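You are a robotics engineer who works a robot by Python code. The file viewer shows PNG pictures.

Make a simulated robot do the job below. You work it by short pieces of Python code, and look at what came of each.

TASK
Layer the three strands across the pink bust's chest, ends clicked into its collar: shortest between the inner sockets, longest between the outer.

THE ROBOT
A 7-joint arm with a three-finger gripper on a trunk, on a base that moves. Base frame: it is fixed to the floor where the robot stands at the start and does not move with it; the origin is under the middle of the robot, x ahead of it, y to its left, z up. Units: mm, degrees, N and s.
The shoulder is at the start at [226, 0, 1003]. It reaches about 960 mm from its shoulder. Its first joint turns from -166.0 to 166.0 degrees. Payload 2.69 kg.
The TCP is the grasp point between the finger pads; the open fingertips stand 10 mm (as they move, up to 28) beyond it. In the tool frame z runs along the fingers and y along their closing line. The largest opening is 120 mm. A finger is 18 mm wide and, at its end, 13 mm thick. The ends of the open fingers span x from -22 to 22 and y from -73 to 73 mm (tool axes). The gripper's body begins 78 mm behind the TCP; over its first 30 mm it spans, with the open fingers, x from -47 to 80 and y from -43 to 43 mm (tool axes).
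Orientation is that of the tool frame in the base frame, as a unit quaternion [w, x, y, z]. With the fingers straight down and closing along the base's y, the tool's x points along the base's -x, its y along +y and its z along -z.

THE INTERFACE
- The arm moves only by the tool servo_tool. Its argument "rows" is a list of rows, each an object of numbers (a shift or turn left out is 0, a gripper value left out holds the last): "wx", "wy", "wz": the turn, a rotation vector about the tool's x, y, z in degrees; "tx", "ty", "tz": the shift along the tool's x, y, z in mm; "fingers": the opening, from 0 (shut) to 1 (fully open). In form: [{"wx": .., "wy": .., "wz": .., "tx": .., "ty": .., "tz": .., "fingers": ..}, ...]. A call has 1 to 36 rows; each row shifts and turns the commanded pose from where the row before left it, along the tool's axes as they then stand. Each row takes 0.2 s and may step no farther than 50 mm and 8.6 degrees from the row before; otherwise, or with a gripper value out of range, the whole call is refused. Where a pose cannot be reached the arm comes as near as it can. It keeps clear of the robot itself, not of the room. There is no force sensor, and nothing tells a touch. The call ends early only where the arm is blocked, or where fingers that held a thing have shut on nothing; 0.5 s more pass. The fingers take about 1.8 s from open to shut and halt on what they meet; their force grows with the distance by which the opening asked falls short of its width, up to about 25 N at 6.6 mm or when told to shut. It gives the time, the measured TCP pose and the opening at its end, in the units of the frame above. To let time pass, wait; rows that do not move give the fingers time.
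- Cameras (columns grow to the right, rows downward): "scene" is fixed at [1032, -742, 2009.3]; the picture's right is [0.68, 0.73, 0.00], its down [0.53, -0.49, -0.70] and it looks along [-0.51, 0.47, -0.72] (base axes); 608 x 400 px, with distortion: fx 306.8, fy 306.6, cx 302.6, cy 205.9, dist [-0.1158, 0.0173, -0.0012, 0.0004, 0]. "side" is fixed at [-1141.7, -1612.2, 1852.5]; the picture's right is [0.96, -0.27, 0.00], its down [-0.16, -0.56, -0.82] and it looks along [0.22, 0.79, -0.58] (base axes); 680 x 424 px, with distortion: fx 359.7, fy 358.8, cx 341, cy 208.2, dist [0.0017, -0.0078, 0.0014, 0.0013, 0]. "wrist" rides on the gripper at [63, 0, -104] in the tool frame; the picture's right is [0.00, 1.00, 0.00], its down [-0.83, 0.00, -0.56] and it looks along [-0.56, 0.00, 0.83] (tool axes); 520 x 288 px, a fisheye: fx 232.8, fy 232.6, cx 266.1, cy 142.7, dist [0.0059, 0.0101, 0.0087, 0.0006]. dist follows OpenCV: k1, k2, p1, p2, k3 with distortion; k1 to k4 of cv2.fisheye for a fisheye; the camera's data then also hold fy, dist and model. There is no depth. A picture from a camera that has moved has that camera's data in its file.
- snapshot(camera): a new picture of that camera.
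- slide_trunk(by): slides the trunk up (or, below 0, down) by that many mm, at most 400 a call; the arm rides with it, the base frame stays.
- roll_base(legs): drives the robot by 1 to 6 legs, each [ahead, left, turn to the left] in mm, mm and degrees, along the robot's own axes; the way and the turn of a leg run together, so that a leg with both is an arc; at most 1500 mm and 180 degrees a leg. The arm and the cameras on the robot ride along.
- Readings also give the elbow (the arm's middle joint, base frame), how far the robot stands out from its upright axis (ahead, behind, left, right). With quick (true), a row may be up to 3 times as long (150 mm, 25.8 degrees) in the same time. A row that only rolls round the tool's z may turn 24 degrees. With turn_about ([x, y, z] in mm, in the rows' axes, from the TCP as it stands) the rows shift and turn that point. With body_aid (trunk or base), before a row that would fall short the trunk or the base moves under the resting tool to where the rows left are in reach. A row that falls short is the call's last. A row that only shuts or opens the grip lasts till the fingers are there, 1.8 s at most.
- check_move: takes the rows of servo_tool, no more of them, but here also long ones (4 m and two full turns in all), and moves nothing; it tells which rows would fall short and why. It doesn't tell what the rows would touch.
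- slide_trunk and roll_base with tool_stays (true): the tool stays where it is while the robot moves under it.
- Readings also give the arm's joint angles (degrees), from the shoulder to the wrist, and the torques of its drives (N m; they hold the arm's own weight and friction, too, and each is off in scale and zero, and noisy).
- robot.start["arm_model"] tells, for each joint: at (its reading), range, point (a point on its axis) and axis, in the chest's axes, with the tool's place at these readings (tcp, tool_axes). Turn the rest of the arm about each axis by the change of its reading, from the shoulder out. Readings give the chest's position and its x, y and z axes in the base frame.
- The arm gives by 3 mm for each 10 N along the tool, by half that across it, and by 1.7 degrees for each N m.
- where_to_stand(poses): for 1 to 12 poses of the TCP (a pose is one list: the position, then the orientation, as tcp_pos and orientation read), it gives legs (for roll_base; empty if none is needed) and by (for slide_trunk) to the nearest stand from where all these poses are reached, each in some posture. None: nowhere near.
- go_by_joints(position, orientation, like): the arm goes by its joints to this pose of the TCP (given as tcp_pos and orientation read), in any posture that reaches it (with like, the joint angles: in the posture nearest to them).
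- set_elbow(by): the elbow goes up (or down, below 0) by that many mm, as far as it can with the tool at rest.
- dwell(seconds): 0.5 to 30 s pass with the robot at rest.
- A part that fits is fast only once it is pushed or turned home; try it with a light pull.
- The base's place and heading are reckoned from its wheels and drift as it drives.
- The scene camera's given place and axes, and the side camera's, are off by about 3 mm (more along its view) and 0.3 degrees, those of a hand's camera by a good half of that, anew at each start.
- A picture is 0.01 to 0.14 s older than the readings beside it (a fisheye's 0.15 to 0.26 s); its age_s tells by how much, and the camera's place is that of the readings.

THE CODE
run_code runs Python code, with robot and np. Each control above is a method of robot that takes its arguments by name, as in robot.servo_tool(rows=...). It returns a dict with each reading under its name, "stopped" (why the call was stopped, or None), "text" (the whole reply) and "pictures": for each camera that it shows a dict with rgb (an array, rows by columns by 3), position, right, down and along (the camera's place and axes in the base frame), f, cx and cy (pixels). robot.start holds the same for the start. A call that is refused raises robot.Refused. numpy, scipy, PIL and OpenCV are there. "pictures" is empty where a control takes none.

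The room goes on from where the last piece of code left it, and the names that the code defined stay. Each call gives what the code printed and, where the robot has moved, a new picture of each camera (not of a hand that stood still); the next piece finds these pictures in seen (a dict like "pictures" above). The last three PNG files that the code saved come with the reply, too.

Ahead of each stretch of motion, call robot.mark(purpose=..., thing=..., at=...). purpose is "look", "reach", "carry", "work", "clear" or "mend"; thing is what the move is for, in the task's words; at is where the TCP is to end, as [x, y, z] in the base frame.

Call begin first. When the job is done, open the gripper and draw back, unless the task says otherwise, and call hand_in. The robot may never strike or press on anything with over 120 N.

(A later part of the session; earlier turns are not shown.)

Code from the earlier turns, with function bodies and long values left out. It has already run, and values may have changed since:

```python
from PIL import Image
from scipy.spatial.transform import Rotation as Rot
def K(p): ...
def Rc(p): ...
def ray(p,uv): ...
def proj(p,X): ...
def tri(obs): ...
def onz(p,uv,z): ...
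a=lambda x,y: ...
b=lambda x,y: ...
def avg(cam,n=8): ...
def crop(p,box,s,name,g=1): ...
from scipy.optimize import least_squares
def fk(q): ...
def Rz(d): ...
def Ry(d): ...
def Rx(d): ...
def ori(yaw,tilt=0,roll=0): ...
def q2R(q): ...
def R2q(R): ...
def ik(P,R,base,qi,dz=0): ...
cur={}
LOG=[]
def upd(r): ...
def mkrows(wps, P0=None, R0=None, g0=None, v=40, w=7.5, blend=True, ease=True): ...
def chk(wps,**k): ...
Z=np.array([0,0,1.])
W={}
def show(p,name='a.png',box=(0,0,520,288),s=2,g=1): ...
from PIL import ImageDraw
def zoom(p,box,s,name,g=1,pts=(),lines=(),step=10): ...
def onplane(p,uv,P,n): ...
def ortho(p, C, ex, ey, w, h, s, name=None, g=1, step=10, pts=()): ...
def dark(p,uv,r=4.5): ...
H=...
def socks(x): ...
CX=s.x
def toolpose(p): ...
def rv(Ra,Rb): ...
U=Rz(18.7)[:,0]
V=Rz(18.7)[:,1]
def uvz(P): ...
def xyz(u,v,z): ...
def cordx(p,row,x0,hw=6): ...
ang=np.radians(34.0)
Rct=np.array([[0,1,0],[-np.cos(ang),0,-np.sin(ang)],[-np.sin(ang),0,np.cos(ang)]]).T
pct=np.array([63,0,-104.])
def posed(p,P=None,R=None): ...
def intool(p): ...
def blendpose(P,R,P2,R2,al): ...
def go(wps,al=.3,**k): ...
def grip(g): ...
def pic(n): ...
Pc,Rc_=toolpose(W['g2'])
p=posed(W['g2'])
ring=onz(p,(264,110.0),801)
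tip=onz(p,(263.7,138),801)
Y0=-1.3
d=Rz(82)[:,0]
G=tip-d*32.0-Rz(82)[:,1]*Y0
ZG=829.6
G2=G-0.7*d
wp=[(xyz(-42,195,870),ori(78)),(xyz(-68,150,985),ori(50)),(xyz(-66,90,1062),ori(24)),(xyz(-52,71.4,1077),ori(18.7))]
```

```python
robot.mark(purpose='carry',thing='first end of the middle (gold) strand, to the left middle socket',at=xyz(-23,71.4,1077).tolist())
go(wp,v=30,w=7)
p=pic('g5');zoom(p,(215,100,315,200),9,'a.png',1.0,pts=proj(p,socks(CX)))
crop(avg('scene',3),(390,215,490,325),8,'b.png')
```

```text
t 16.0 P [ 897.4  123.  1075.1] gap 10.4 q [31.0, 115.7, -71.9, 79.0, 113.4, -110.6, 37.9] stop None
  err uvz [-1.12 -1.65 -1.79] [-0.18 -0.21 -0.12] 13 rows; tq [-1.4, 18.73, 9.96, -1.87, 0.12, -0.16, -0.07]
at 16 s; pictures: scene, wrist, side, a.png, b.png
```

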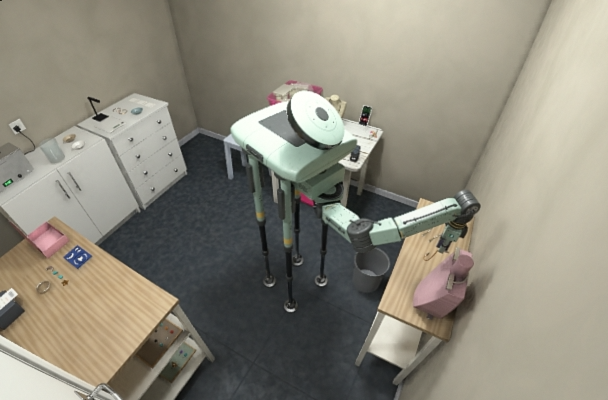

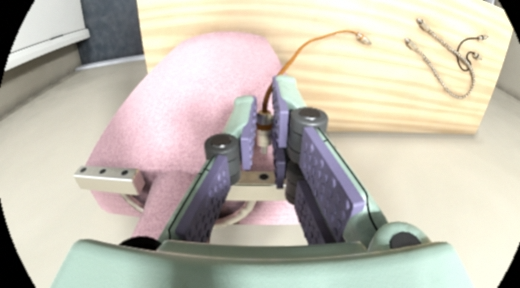

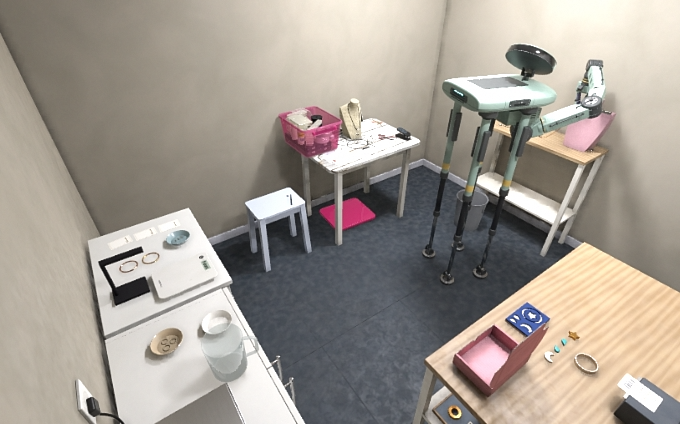

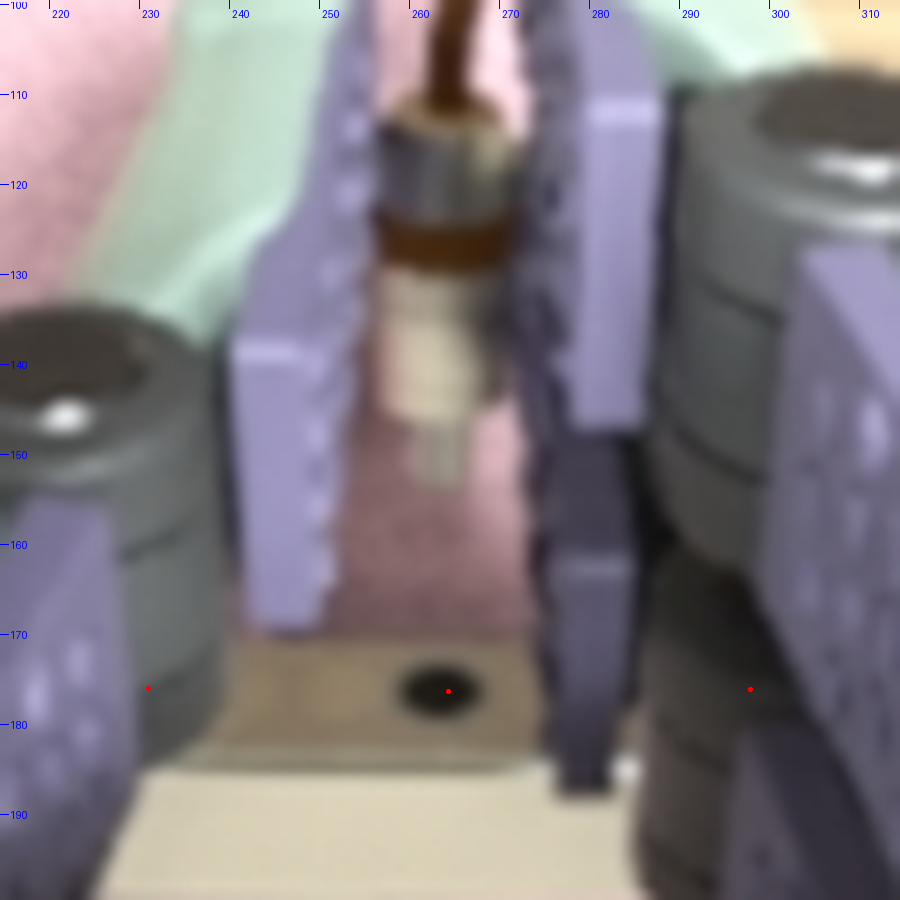

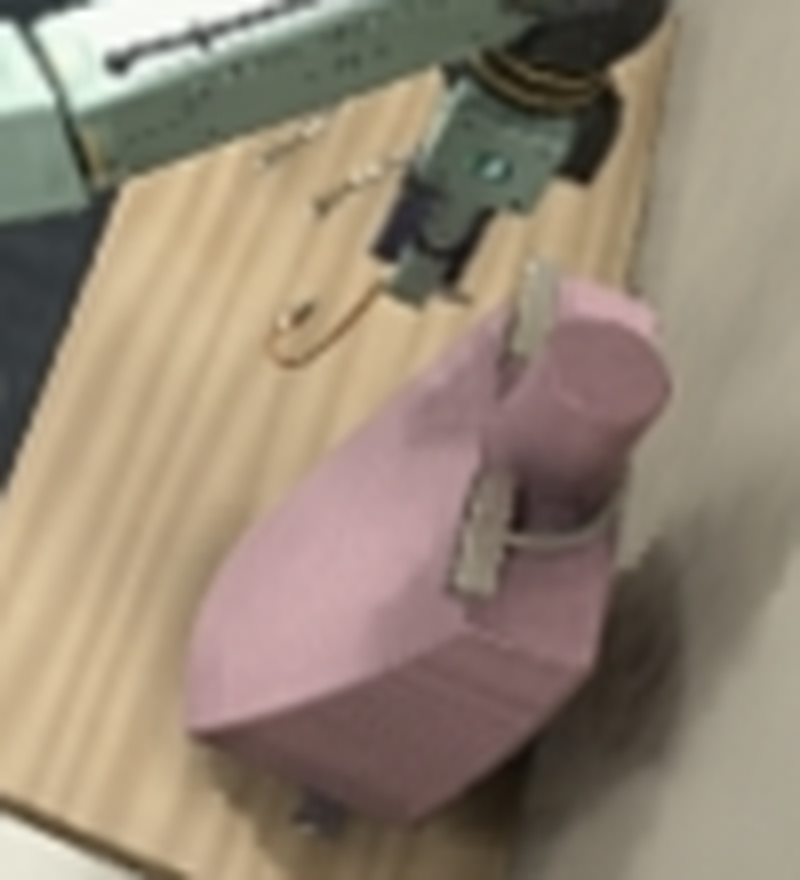

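```python
def holes(k,idx,r=None):
    p=W[k];H[k]={}
    for i in idx: H[k][i]=dark(p,proj(p,socks(CX)[i]),r or (6 if abs(proj(p,socks(CX)[i])[0]-264)<80 else 4.5))
    print({i:(H[k][i],H[k][i]-proj(p,socks(CX)[i])) for i in idx})
holes('g5',[0,1,2,4])
PM={'g5':(cur['Pm'],cur['Rm'])}
for k,j in (('c1',1),('c2',2)): PM[k]=blendpose(np.array(LOG[j]['tcp_pos']),q2R(LOG[j]['orientation']),*toolpose(W[k]),.35)
def ba(keys):
    def pose(x,j,k): return PM[k][0]+x[6+6*j:9+6*j],PM[k][1]@Rot.from_rotvec(np.radians(x[9+6*j:12+6*j])).as_matrix()
    def f(x):
        r=[]
        for j,k in enumerate(keys):
            p=posed(W[k],*pose(x,j,k));I=list(H[k]);r+=[((proj(p,socks(x)[I])-np.array([H[k][i] for i in I]))/.2).ravel(),x[6+6*j:9+6*j]/.5,x[9+6*j:12+6*j]/.15]
        return np.concatenate(r)
    s=least_squares(f,np.r_[CX,np.zeros(6*len(keys))]);x=s.x
    print('collar',x[:6],'sd',np.sqrt(np.diag(np.linalg.inv(s.jac.T@s.jac)))[:6],'cost',s.cost)
    P,R=pose(x,len(keys)-1,keys[-1]);return x[:6],P,R
X_,P_,R_=ba(['c1','c2','g5']);print(P_,cur['P'],rv(ori(18.7),R_),R_.T@(socks(X_)[4]-P_))
print(onz(intool(W['g5']),[(263.3,153.3),(263.5,142.5),(264,124.5)],22.3))
zoom(W['g5'],(70,155,150,205),16,'a.png',1.5,pts=list(H['g5'].values()),step=5)
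```

```text
{0: (array([ 82.84, 169.51]), array([-2.28, -0.01])), 1: (array([102.27, 170.81]), array([-2.26, -0.07])), 2: (array([124.28, 172.15]), array([-2.31, -0.1 ])), 4: (array([263.46, 176.35]), array([-0.92,  0.05]))}
collar [ 967.17   72.51 1056.15   18.77   44.45   24.26] sd [1.05 0.35 0.91 0.14 0.29 0.18] cost 7.975227940201004
[ 897.65  123.26 1075.5 ] [ 897.25  124.38 1076.46] [-0.17 -0.26 -0.25] [-49.4   -1.92  19.56]
[[-30.84  -1.89  22.3 ]
 [-22.03  -1.7   22.3 ]
 [ -8.51  -1.31  22.3 ]]
at 16 s; pictures: a.png
```

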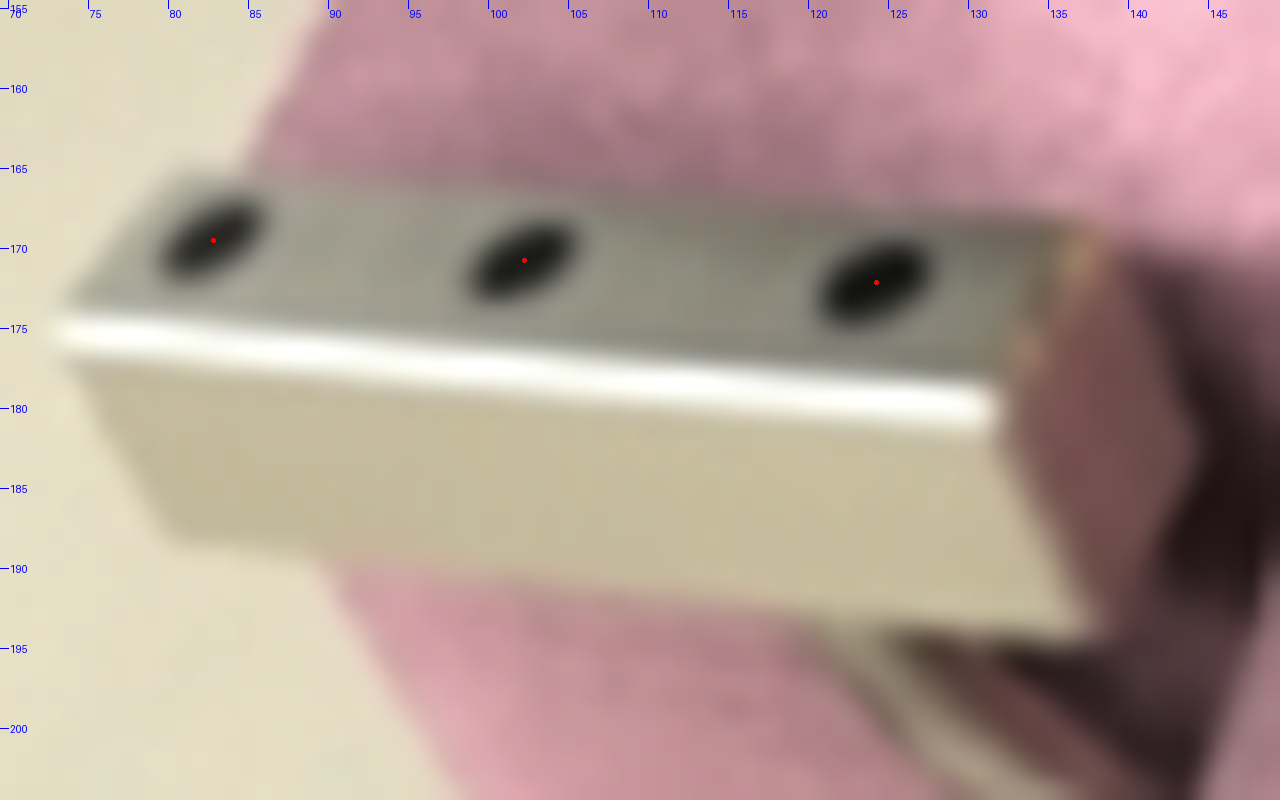

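```python
def multi(items,name):
    ims=[zoom(*it[:3],'/tmp/t.png',**(it[3] if len(it)>3 else {'step':5})) for it in items]
    w=sum(i.width for i in ims);h=max(i.height for i in ims);M=Image.new('RGB',(w,h));x=0
    for i in ims: M.paste(i,(x,0));x+=i.width
    M.save(name)
multi([(W['w1'],(100,100,175,195),10),(W['g2'],(200,85,255,180),10)],'a.png')
multi([(W['w1'],(355,80,440,215),8),(W['g2'],(275,65,330,200),8)],'b.png')
```

```text
at 16 s; pictures: a.png, t.png, b.png
```

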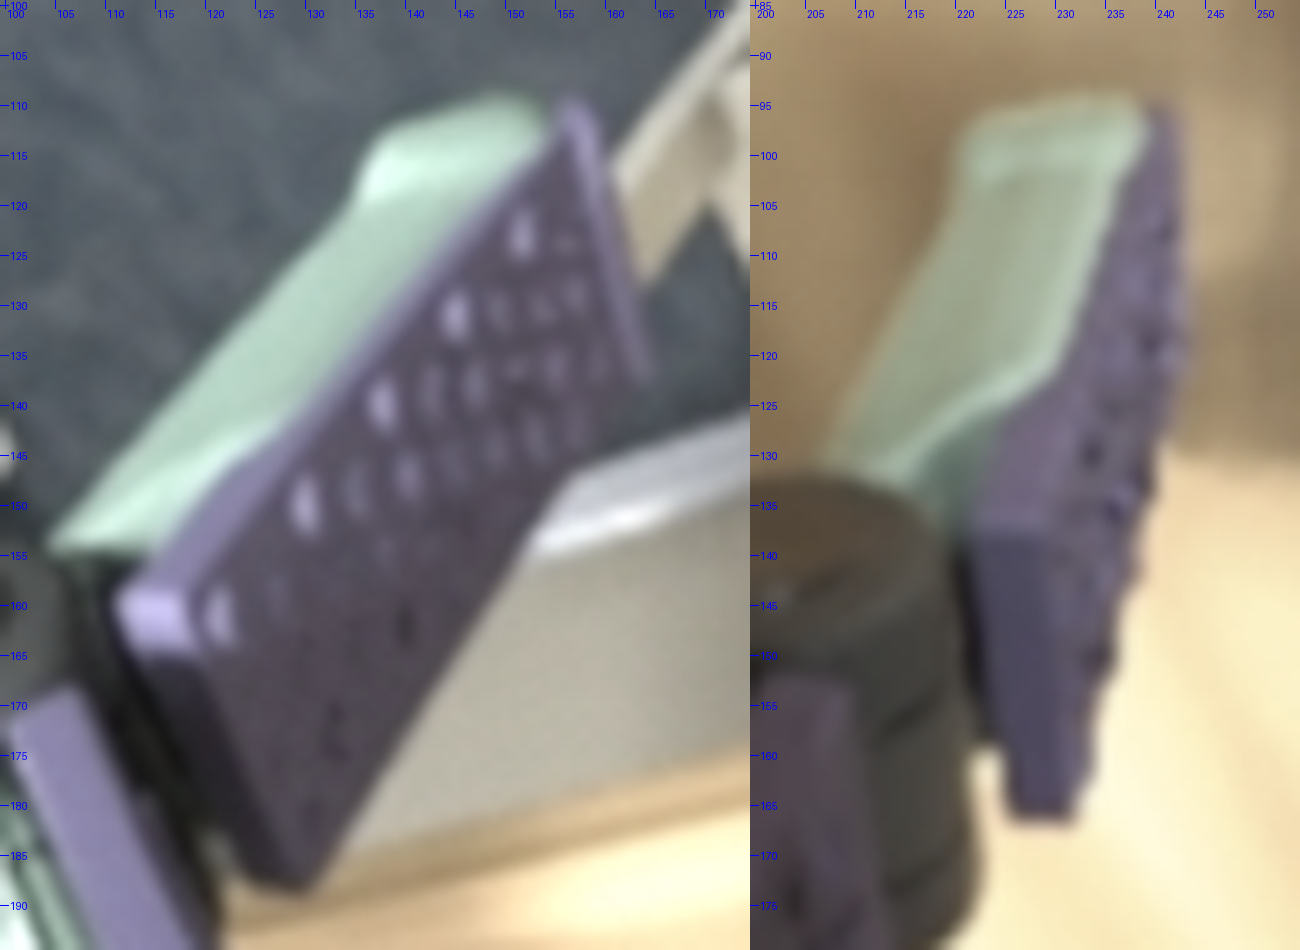

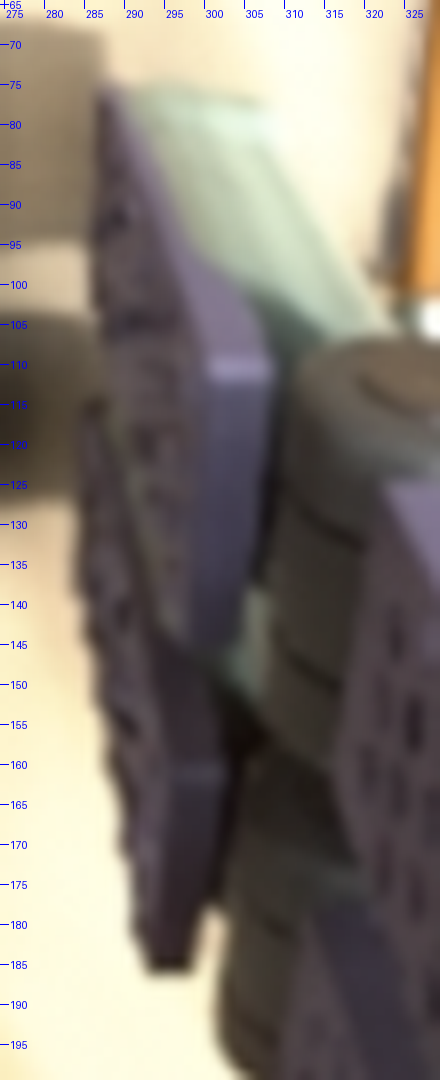

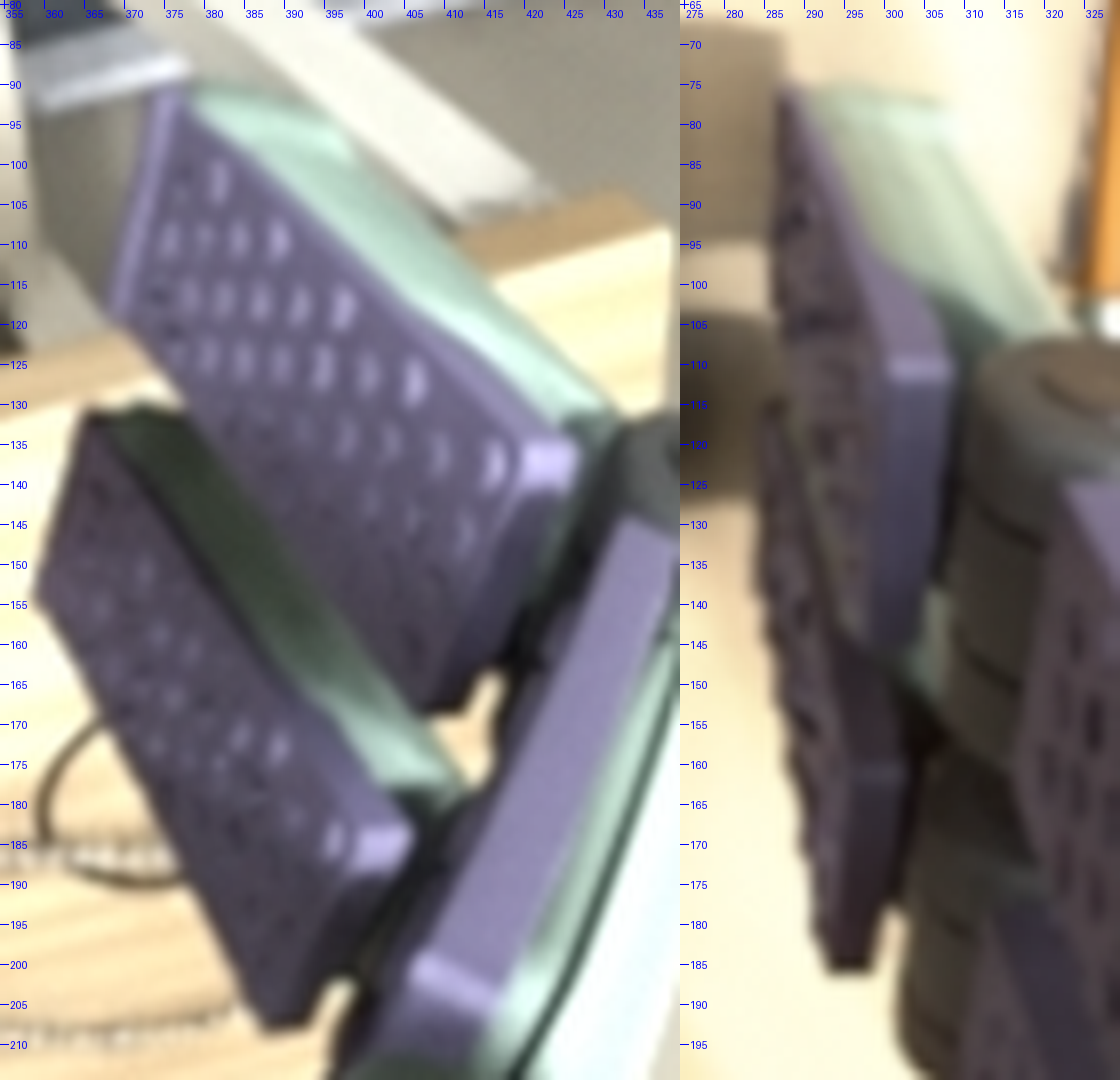

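```python
F=[(120,-1,0,'tn',(156.7,109.8)),(26,-1,0,'tn',(240.5,95)),(120,-1,0,'tf',(163.5,137.5)),(120,-1,0,'bn',(115,161)),(26,-1,0,'bn',(225.5,136.7)),(120,-1,0,'bf',(127.5,188)),(26,-1,0,'bf',(228.3,166.6)),
(120,1,13,'tn',(375.8,90.8)),(26,1,13,'tn',(288,75.3)),(120,1,13,'tf',(369,119)),(120,1,13,'bn',(423,137)),(26,1,13,'bn',(304.5,110.5)),(120,1,13,'bf',(410,168.5)),(26,1,13,'bf',(301,144.7)),
(120,1,-13,'tn',(366,131)),(26,1,-13,'tn',(285.5,114.5)),(120,1,-13,'tf',(359.7,154)),(120,1,-13,'bn',(402.5,185)),(26,1,-13,'bn',(299,161)),(120,1,-13,'bf',(390,208.3)),(26,1,-13,'bf',(295.7,185.8))]
def ff(x):
    q=intool(W['g2']);q['position']=pct+x[:3];M=Rot.from_rotvec(np.radians(x[3:6])).as_matrix()@Rct;q.update(right=M[:,0],down=M[:,1],along=M[:,2])
    hw,L,yt,yb,z120,sp=x[6:];r=[]
    for g,s,xc,t,uv in F:
        X=(xc/13*sp+(hw if t[1]=='n' else -hw),s*(g/2+(yt if t[0]=='t' else yb)),(z120 if g==120 else 27.8)-(L if t[0]=='b' else 0));r.append((proj(q,X)-uv)/.5)
    return np.r_[np.ravel(r),x[3:6]/.2,x[:3]/3,(sp-13)/.4,(z120-10)/.5]
s=least_squares(ff,np.r_[np.zeros(6),9,45,1,2,10,13]);print(s.x,s.cost,np.sqrt(np.diag(np.linalg.inv(s.jac.T@s.jac))));print(s.fun)
```

```text
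[ 0.43  0.79  1.52 -0.05 -0.4  -0.37  8.53 45.64  1.09  3.68  9.35 13.03] 28.339917066826878 [0.29 0.3  0.6  0.11 0.16 0.09 0.07 0.33 0.18 0.13 0.21 0.09]
[ 1.27  2.44  0.45  1.72  0.07 -3.07 -1.42 -1.07 -0.63  0.13 -0.01  1.74  0.57 -0.05 -0.62  0.49  0.65  0.79  0.44 -1.71  1.   -1.31 -0.63 -0.15
 -0.81  1.39 -0.69 -0.04 -0.26  0.61  1.58  1.06 -0.22  0.07  0.1  -1.71 -0.26 -1.19  0.21  0.24  0.05  0.61 -0.26 -1.99 -1.86  0.14  0.26  0.51
  0.06 -1.31]
at 16 s; pictures: none, as the robot has not moved
```

```python
CX=X_.copy()
def rel(du=0,dv=0,dz=0,**k): return go([(cur['P']+du*U+dv*V+dz*Z,cur['R'])],al=0,**k)
rel(15.5,0,1.5,v=10)
def rec(k,idx,box=(225,100,305,190)):
    p=pic(k);holes(k,idx);PM[k]=(cur['Pm'],cur['Rm']);zoom(p,box,10,'a.png',pts=list(H[k].values()),step=5)
rec('g6',[0,1,2,4])
X_,P_,R_=ba(['c1','c2','g5','g6']);print(P_,cur['P'],rv(ori(18.7),R_),R_.T@(socks(X_)[4]-P_))
crop(avg('scene',3),(432,232,472,272),20,'b.png')
```

```text
t 16.8 P [ 910.9  130.1 1076.5] gap 10.4 q [28.2, 115.6, -73.1, 74.8, 112.0, -111.1, 35.9] stop None
  err uvz [-0.44  1.09 -1.2 ] [-0.11 -0.2  -0.11] 2 rows; tq [-1.38, 18.8, 9.94, -1.83, -0.08, -0.13, -0.01]
{0: (array([ 76.63, 158.17]), array([-0.42,  3.76])), 1: (array([ 96.06, 158.83]), array([-0.28,  3.83])), 2: (array([118.2 , 159.57]), array([-0.25,  3.96])), 4: (array([261.73, 161.92]), array([-0.15,  4.51]))}
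collar [ 969.14   73.   1055.01   18.77   44.89   24.52] sd [0.85 0.29 0.78 0.11 0.25 0.15] cost 14.419566897954242
[ 910.37  129.48 1076.17] [ 911.93  129.35 1077.96] [-0.18 -0.19 -0.05] [-37.39  -3.03  21.27]
at 17 s; pictures: scene, wrist, side, a.png, b.png
```

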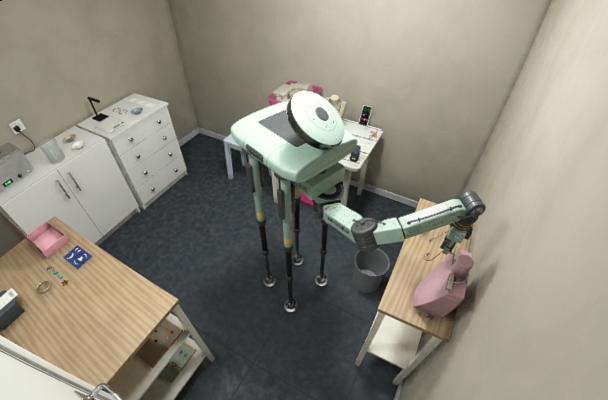

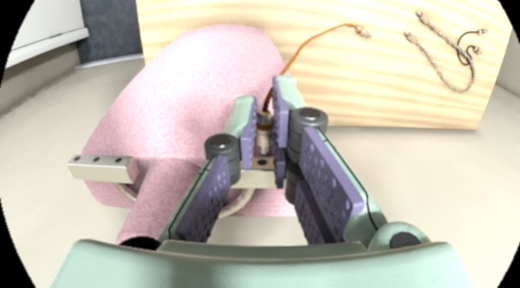

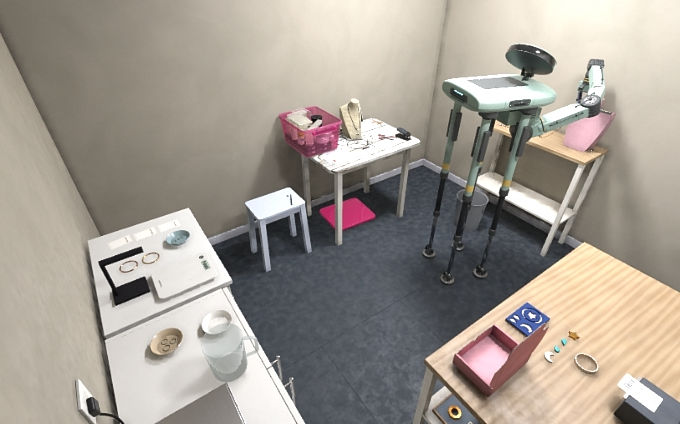

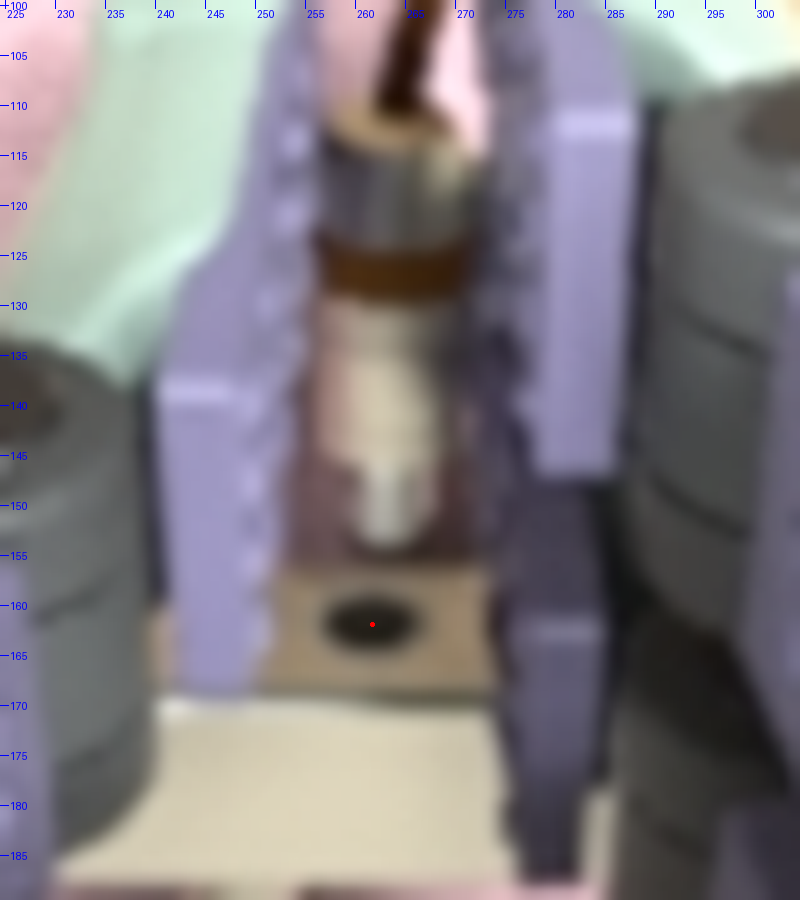

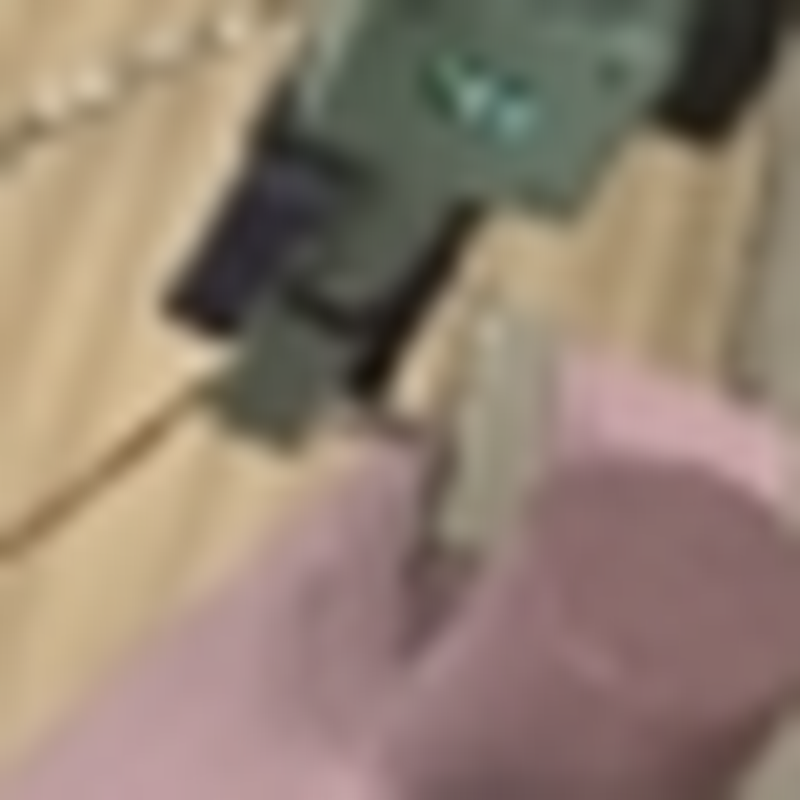

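```python
rel(9,-0.9,0,v=5)
def rec(k,idx,box=(225,100,305,190)):
    p=pic(k);holes(k,idx);PM[k]=(cur['Pm'],cur['Rm']);zoom(p,box,10,'a.png',step=5)
rec('g7',[0,1,2])
X_,P_,R_=ba(['c1','c2','g5','g6','g7']);print(P_,cur['P'],rv(ori(18.7),R_),R_.T@(socks(X_)[4]-P_))
```

```text
t 17.6 P [ 918.3  130.8 1078.9] gap 10.4 q [26.9, 115.6, -73.6, 72.5, 111.4, -111.8, 34.7] stop None
  err uvz [-3.44  0.58  0.89] [-0.18  0.12 -0.2 ] 2 rows; tq [-1.24, 18.21, 8.71, -2.46, -1.11, 0.89, 0.01]
{0: (array([ 74.76, 147.48]), array([1.11, 1.56])), 1: (array([ 94.41, 147.63]), array([1.28, 1.55])), 2: (array([116.76, 147.96]), array([1.2 , 1.74]))}
collar [ 968.19   72.86 1055.48   18.73   44.67   24.41] sd [0.75 0.26 0.71 0.11 0.23 0.14] cost 18.48652915033498
[ 918.07  131.17 1079.31] [ 920.74  131.38 1077.96] [-0.19  0.   -0.38] [-28.73  -2.48  23.82]
at 18 s; pictures: scene, wrist, side, a.png
```

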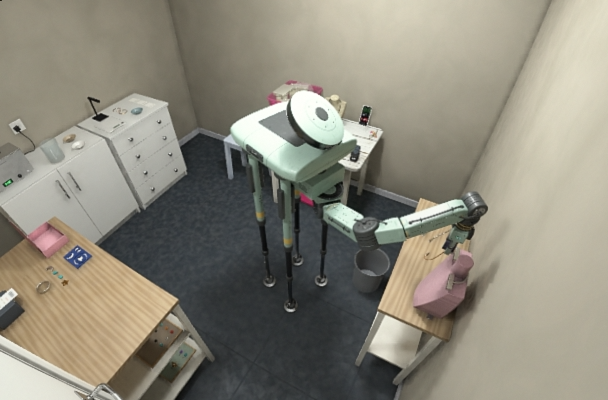

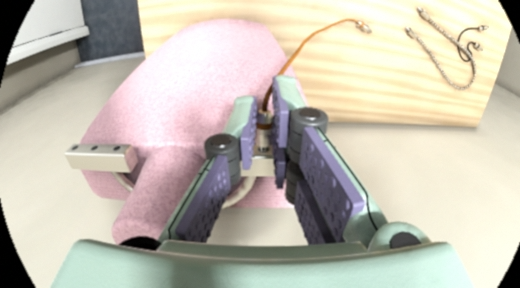

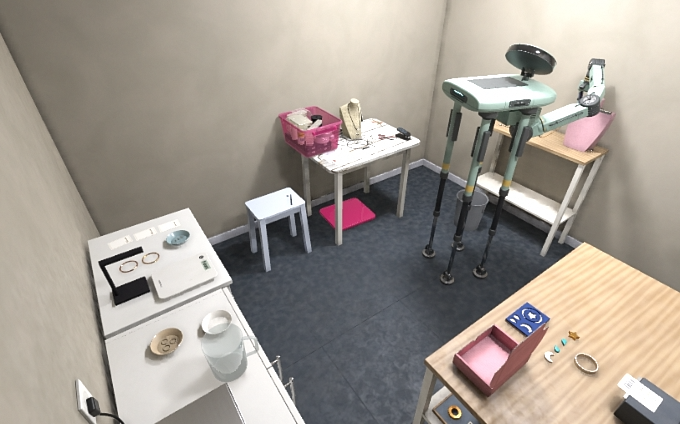

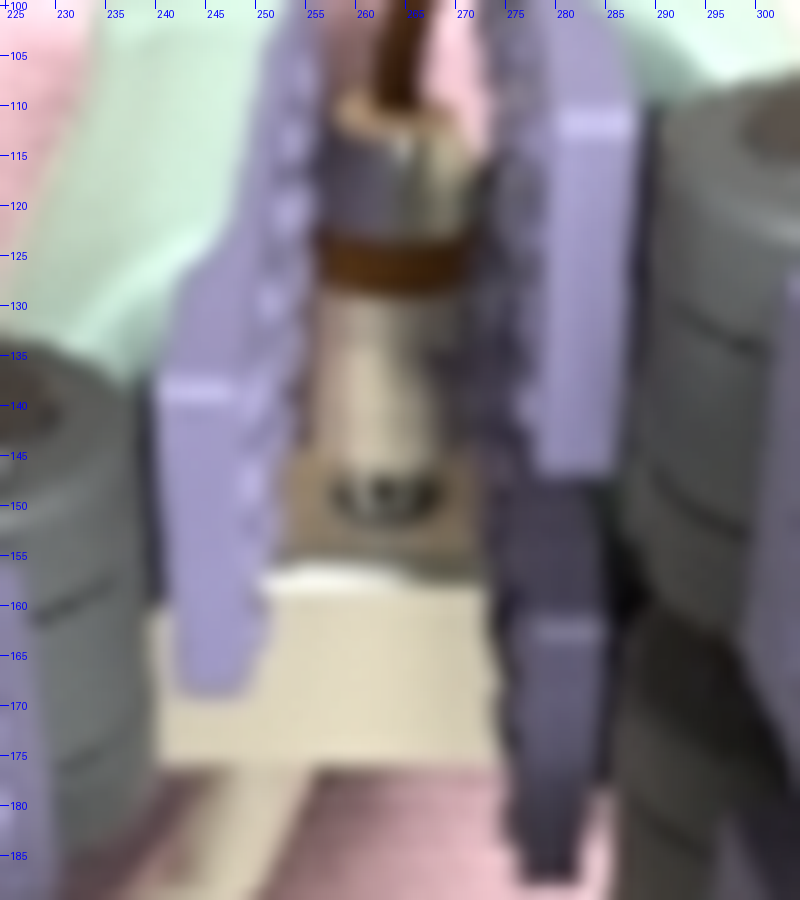

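```python
def jac(r,pt=(-25,0,23)):
    q=np.array(r['joint angles']);J=np.zeros((3,7));p,R,_=fk(q);p0=p+R@pt
    for i in range(7):
        q2=q.copy();q2[i]+=.01;p,R,_=fk(q2);J[:,i]=(p+R@pt-p0)/np.radians(.01)/1000
    return J
def force(r,ref):
    dt=np.array(r['joint torques'])-np.array(ref['joint torques']);J=jac(r);w=np.array([1/.6,1/.6,1/.5,1/.4,1/.15,1/.15,1/.1])
    F=-np.linalg.lstsq(J.T*w[:,None],dt*w,rcond=None)[0];print('force on hand uvz',np.array([F@U,F@V,F[2]]),'resid',dt+J.T@F)
force(LOG[-1],LOG[-2]);force(LOG[5],LOG[4])
def fkw(r):
    p,R,_=fk(np.array(r['joint angles']));A=np.array(r['chest axes']).T;return np.array(r['chest position'])+A@p,A@R
for r in LOG[-3:]: print(uvz(r['tcp_pos']),uvz(fkw(r)[0]),r['chest position'],r['trunk travel left (down, up)'],uvz(fk(np.array(r['joint angles']))[0]+[295,0,1002]))
multi([(W['g6'],(245,100,285,175),14),(W['g7'],(245,100,285,175),14)],'a.png')
multi([(W['g6'],(60,135,145,190),8),(W['g7'],(60,135,145,190),8)],'b.png')
crop(avg('scene',3),(432,232,472,272),20,'c.png')
```

```text
force on hand uvz [-5.75  1.05  1.89] resid [-0.2   0.46 -0.29  0.26 -0.05 -0.01 -0.01]
force on hand uvz [-0.25 -1.56 10.34] resid [ 0.28  0.3  -0.2   0.07  0.04  0.04  0.07]
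[ -52.63   69.55 1075.1 ] [ -53.35   69.9  1075.69] [294.6, 0.0, 1003.3] [-580.0, 33.0] [ -52.89   70.38 1074.39]
[ -37.57   71.95 1076.5 ] [ -37.14   71.47 1076.78] [294.7, 0.1, 1003.3] [-580.0, 33.0] [ -36.82   71.9  1075.49]
[ -30.33   70.24 1078.9 ] [ -31.4    70.26 1078.83] [294.2, -0.1, 1003.4] [-580.0, 33.0] [ -30.51   70.66 1077.11]
at 18 s; pictures: t.png, b.png, c.png
```

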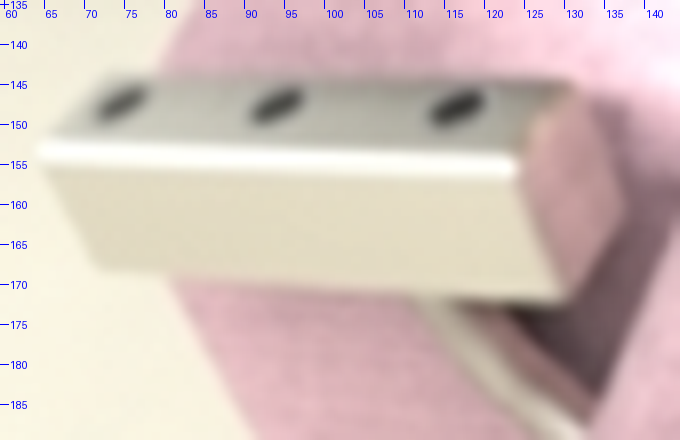

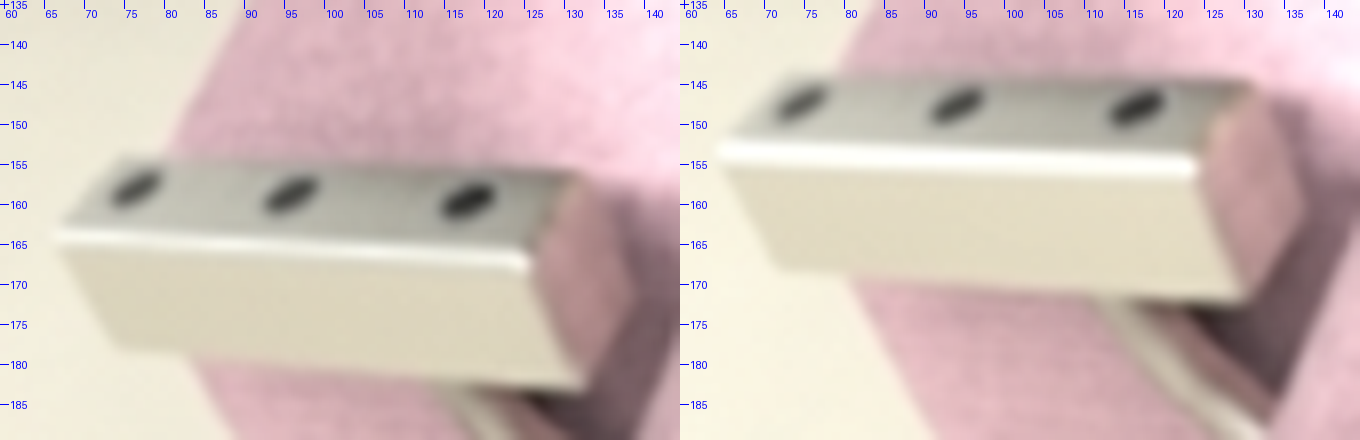

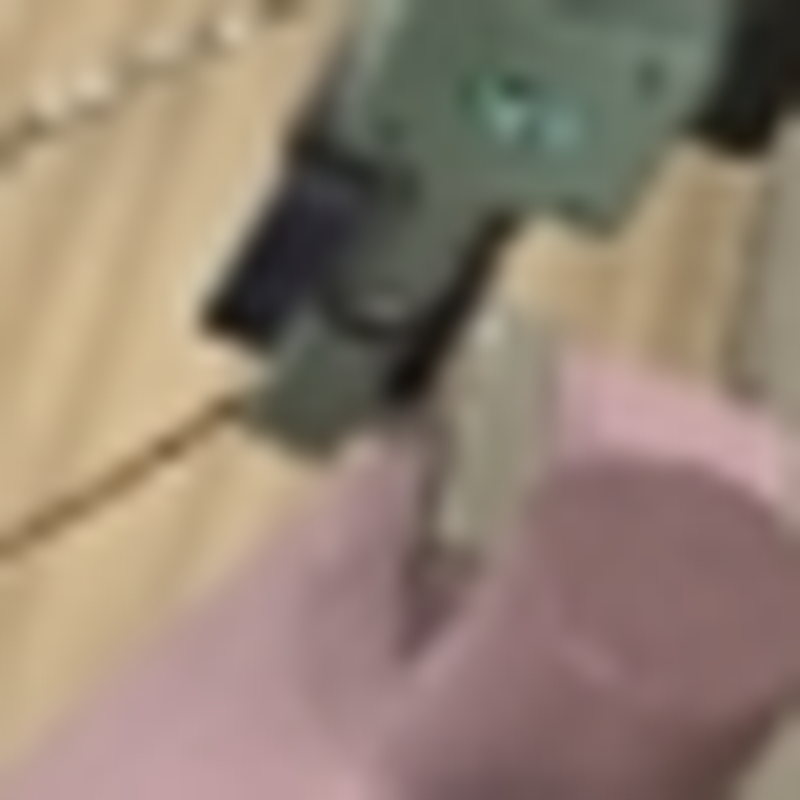

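View /workdir/runs/start0/a.png

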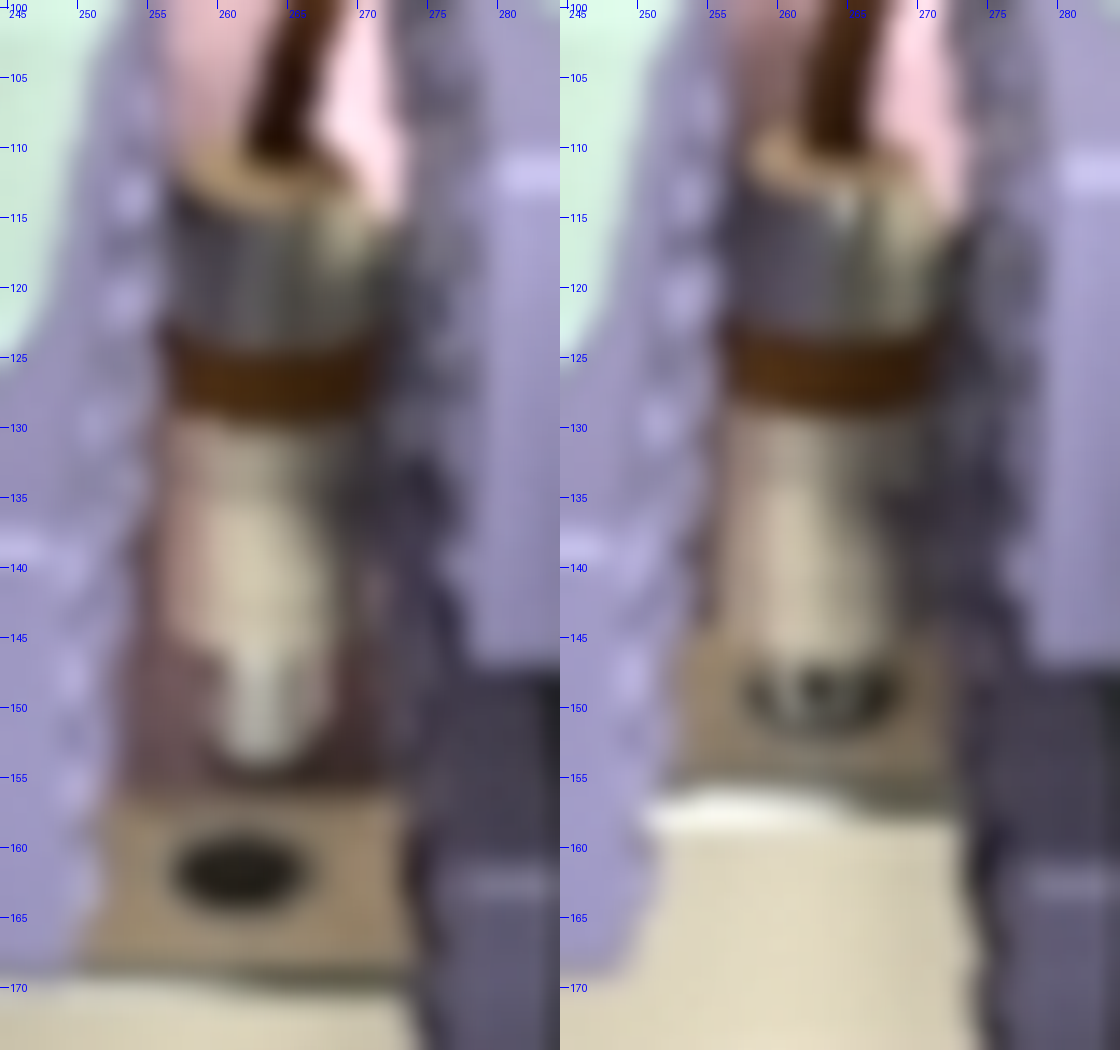

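```python
REF=LOG[-2]
def zoom(p,box,s,name,g=1,pts=(),lines=(),step=10):
    A=p['rgb'] if g==1 else (255*(p['rgb']/255.)**g).astype(np.uint8)
    im=Image.fromarray(A).crop(box); im=im.resize((im.width*s,im.height*s),Image.LANCZOS);d=ImageDraw.Draw(im)
    f=lambda u:((u[0]-box[0]+.5)*s,(u[1]-box[1]+.5)*s)
    for x in range(-(-box[0]//step)*step,box[2],step): X=f((x,0))[0];d.line([(X,0),(X,8)],fill='blue');d.text((X+2,8),str(x),fill='blue')
    for y in range(-(-box[1]//step)*step,box[3],step): Y=f((0,y))[1];d.line([(0,Y),(8,Y)],fill='blue');d.text((10,Y-5),str(y),fill='blue')
    for u in pts: X,Y=f(u);d.ellipse([X-2,Y-2,X+2,Y+2],fill='red')
    for l in lines: d.line([f(u) for u in l],fill=(0,200,255))
    if name and not name.startswith('/tmp'): im.save(name)
    return im
go([(cur['P']+.5*U-2*Z,cur['R']),(cur['P']+4*U-2*Z,cur['R'])],al=0,v=2.2,ease=False)
rec('g8',[0,1,2]);force(LOG[-1],REF)
KEYS=['c1','c2','g5','g6','g7','g8']
X_,P_,R_=ba(KEYS);print(P_,cur['P'],rv(ori(18.7),R_),R_.T@(socks(X_)[4]-P_))
multi([(W[k],(245,100,285,175),12) for k in ('g6','g7','g8')],'a.png')
```

```text
t 18.7 P [ 919.9  131.6 1077.8] gap 10.4 q [26.2, 115.4, -74.0, 71.7, 111.1, -112.0, 34.3] stop None
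  err uvz [-5.19  0.44  1.58] [-0.15  0.29 -0.16] 3 rows; tq [-1.47, 18.08, 8.6, -3.45, -1.86, 2.1, -0.12]
{0: (array([ 72.5 , 146.92]), array([2.  , 3.56])), 1: (array([ 92.16, 147.14]), array([2.12, 3.77])), 2: (array([114.69, 147.46]), array([2.09, 4.08]))}
force on hand uvz [-11.4    1.     1.78] resid [-0.17  0.48 -0.38  0.11 -0.04 -0.01 -0.14]
collar [ 967.74   72.77 1055.81   18.71   44.56   24.37] sd [0.69 0.25 0.67 0.1  0.22 0.13] cost 19.954235042066944
[ 919.89  131.79 1077.55] [ 924.53  132.66 1075.96] [-0.24  0.21 -0.31] [-26.46  -2.55  21.63]
at 19 s; pictures: scene, wrist, side, a.png
```

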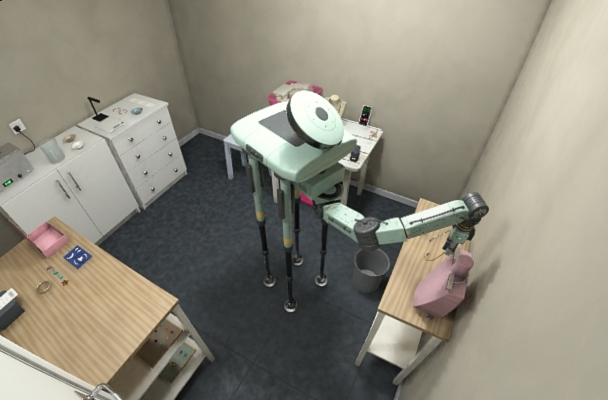

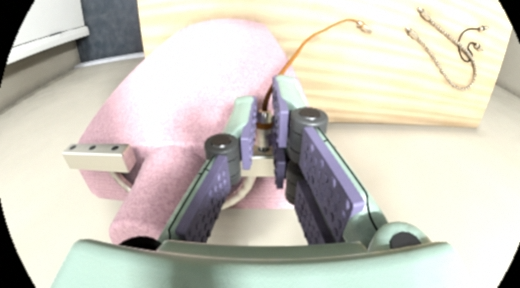

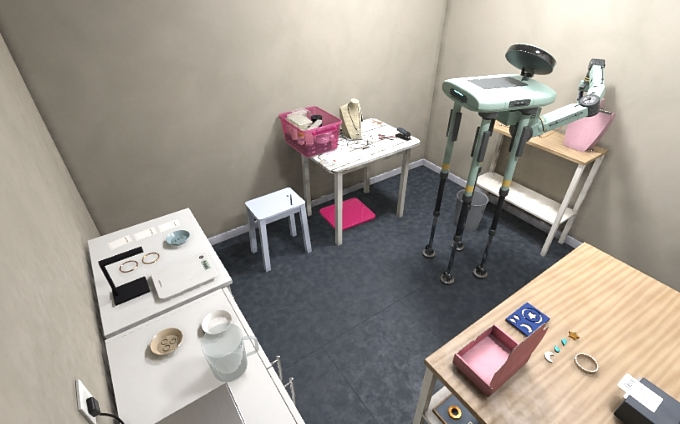

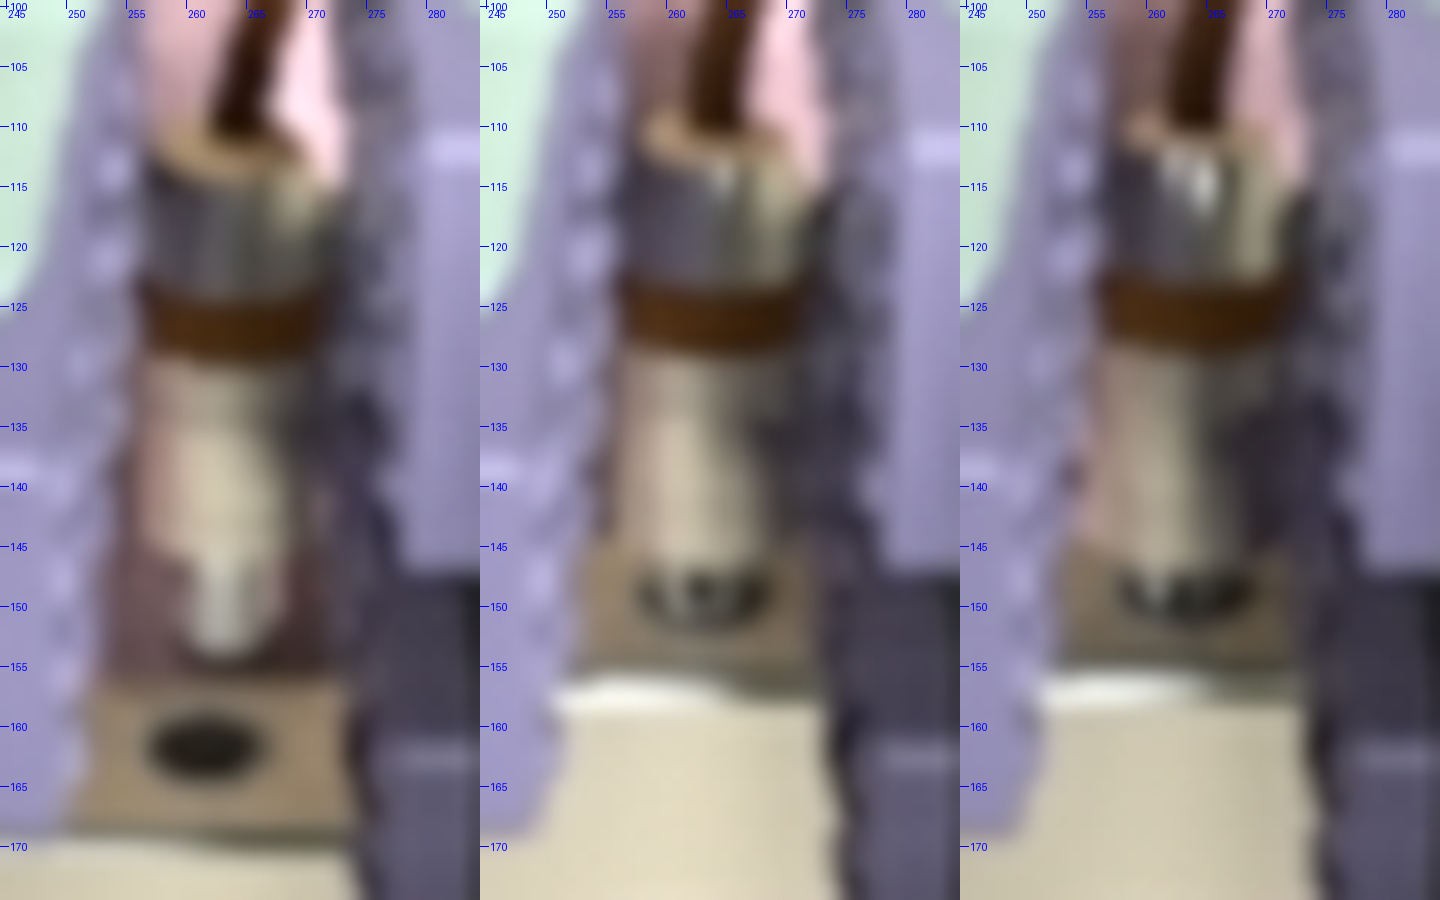

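```python
def ba(keys):
    def pose(x,j,k): return PM[k][0]+x[6+6*j:9+6*j],PM[k][1]@Rot.from_rotvec(np.radians(x[9+6*j:12+6*j])).as_matrix()
    def f(x):
        r=[]
        for j,k in enumerate(keys):
            p=posed(W[k],*pose(x,j,k));I=list(H[k]);r+=[((proj(p,socks(x)[I])-np.array([H[k][i] for i in I]))/.2).ravel(),x[6+6*j:9+6*j]/.5,x[9+6*j:12+6*j]/.15]
        return np.concatenate(r)
    s=least_squares(f,np.r_[CX,np.zeros(6*len(keys))]);x=s.x
    print('collar',x[:6],'sd',np.sqrt(np.diag(np.linalg.inv(s.jac.T@s.jac)))[:6],'cost',s.cost)
    for j,k in enumerate(keys): WB[k]=posed(W[k],*pose(x,j,k))
    P,R=pose(x,len(keys)-1,keys[-1]);return x[:6],P,R
WB={};X_,P_,R_=ba(KEYS);CX=X_.copy()
def cat(ims,name):
    M=Image.new('RGB',(sum(i.width for i in ims),max(i.height for i in ims)));x=0
    for i in ims: M.paste(i,(x,0));x+=i.width
    M.save(name)
cat([ortho(WB[k],CX[:3]-34.5*V+5*U,U,-Z,40,40,12,None,1.3,5) for k in ('c2','g5','g8')],'a.png')
cat([ortho(WB[k],CX[:3]-103.4*V+5*U,U,-Z,40,40,12,None,2,5) for k in ('c2','g5','g8')],'b.png')
```

```text
collar [ 967.74   72.77 1055.81   18.71   44.56   24.37] sd [0.69 0.25 0.67 0.1  0.22 0.13] cost 19.954235042066944
at 19 s; pictures: a.png, b.png
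```

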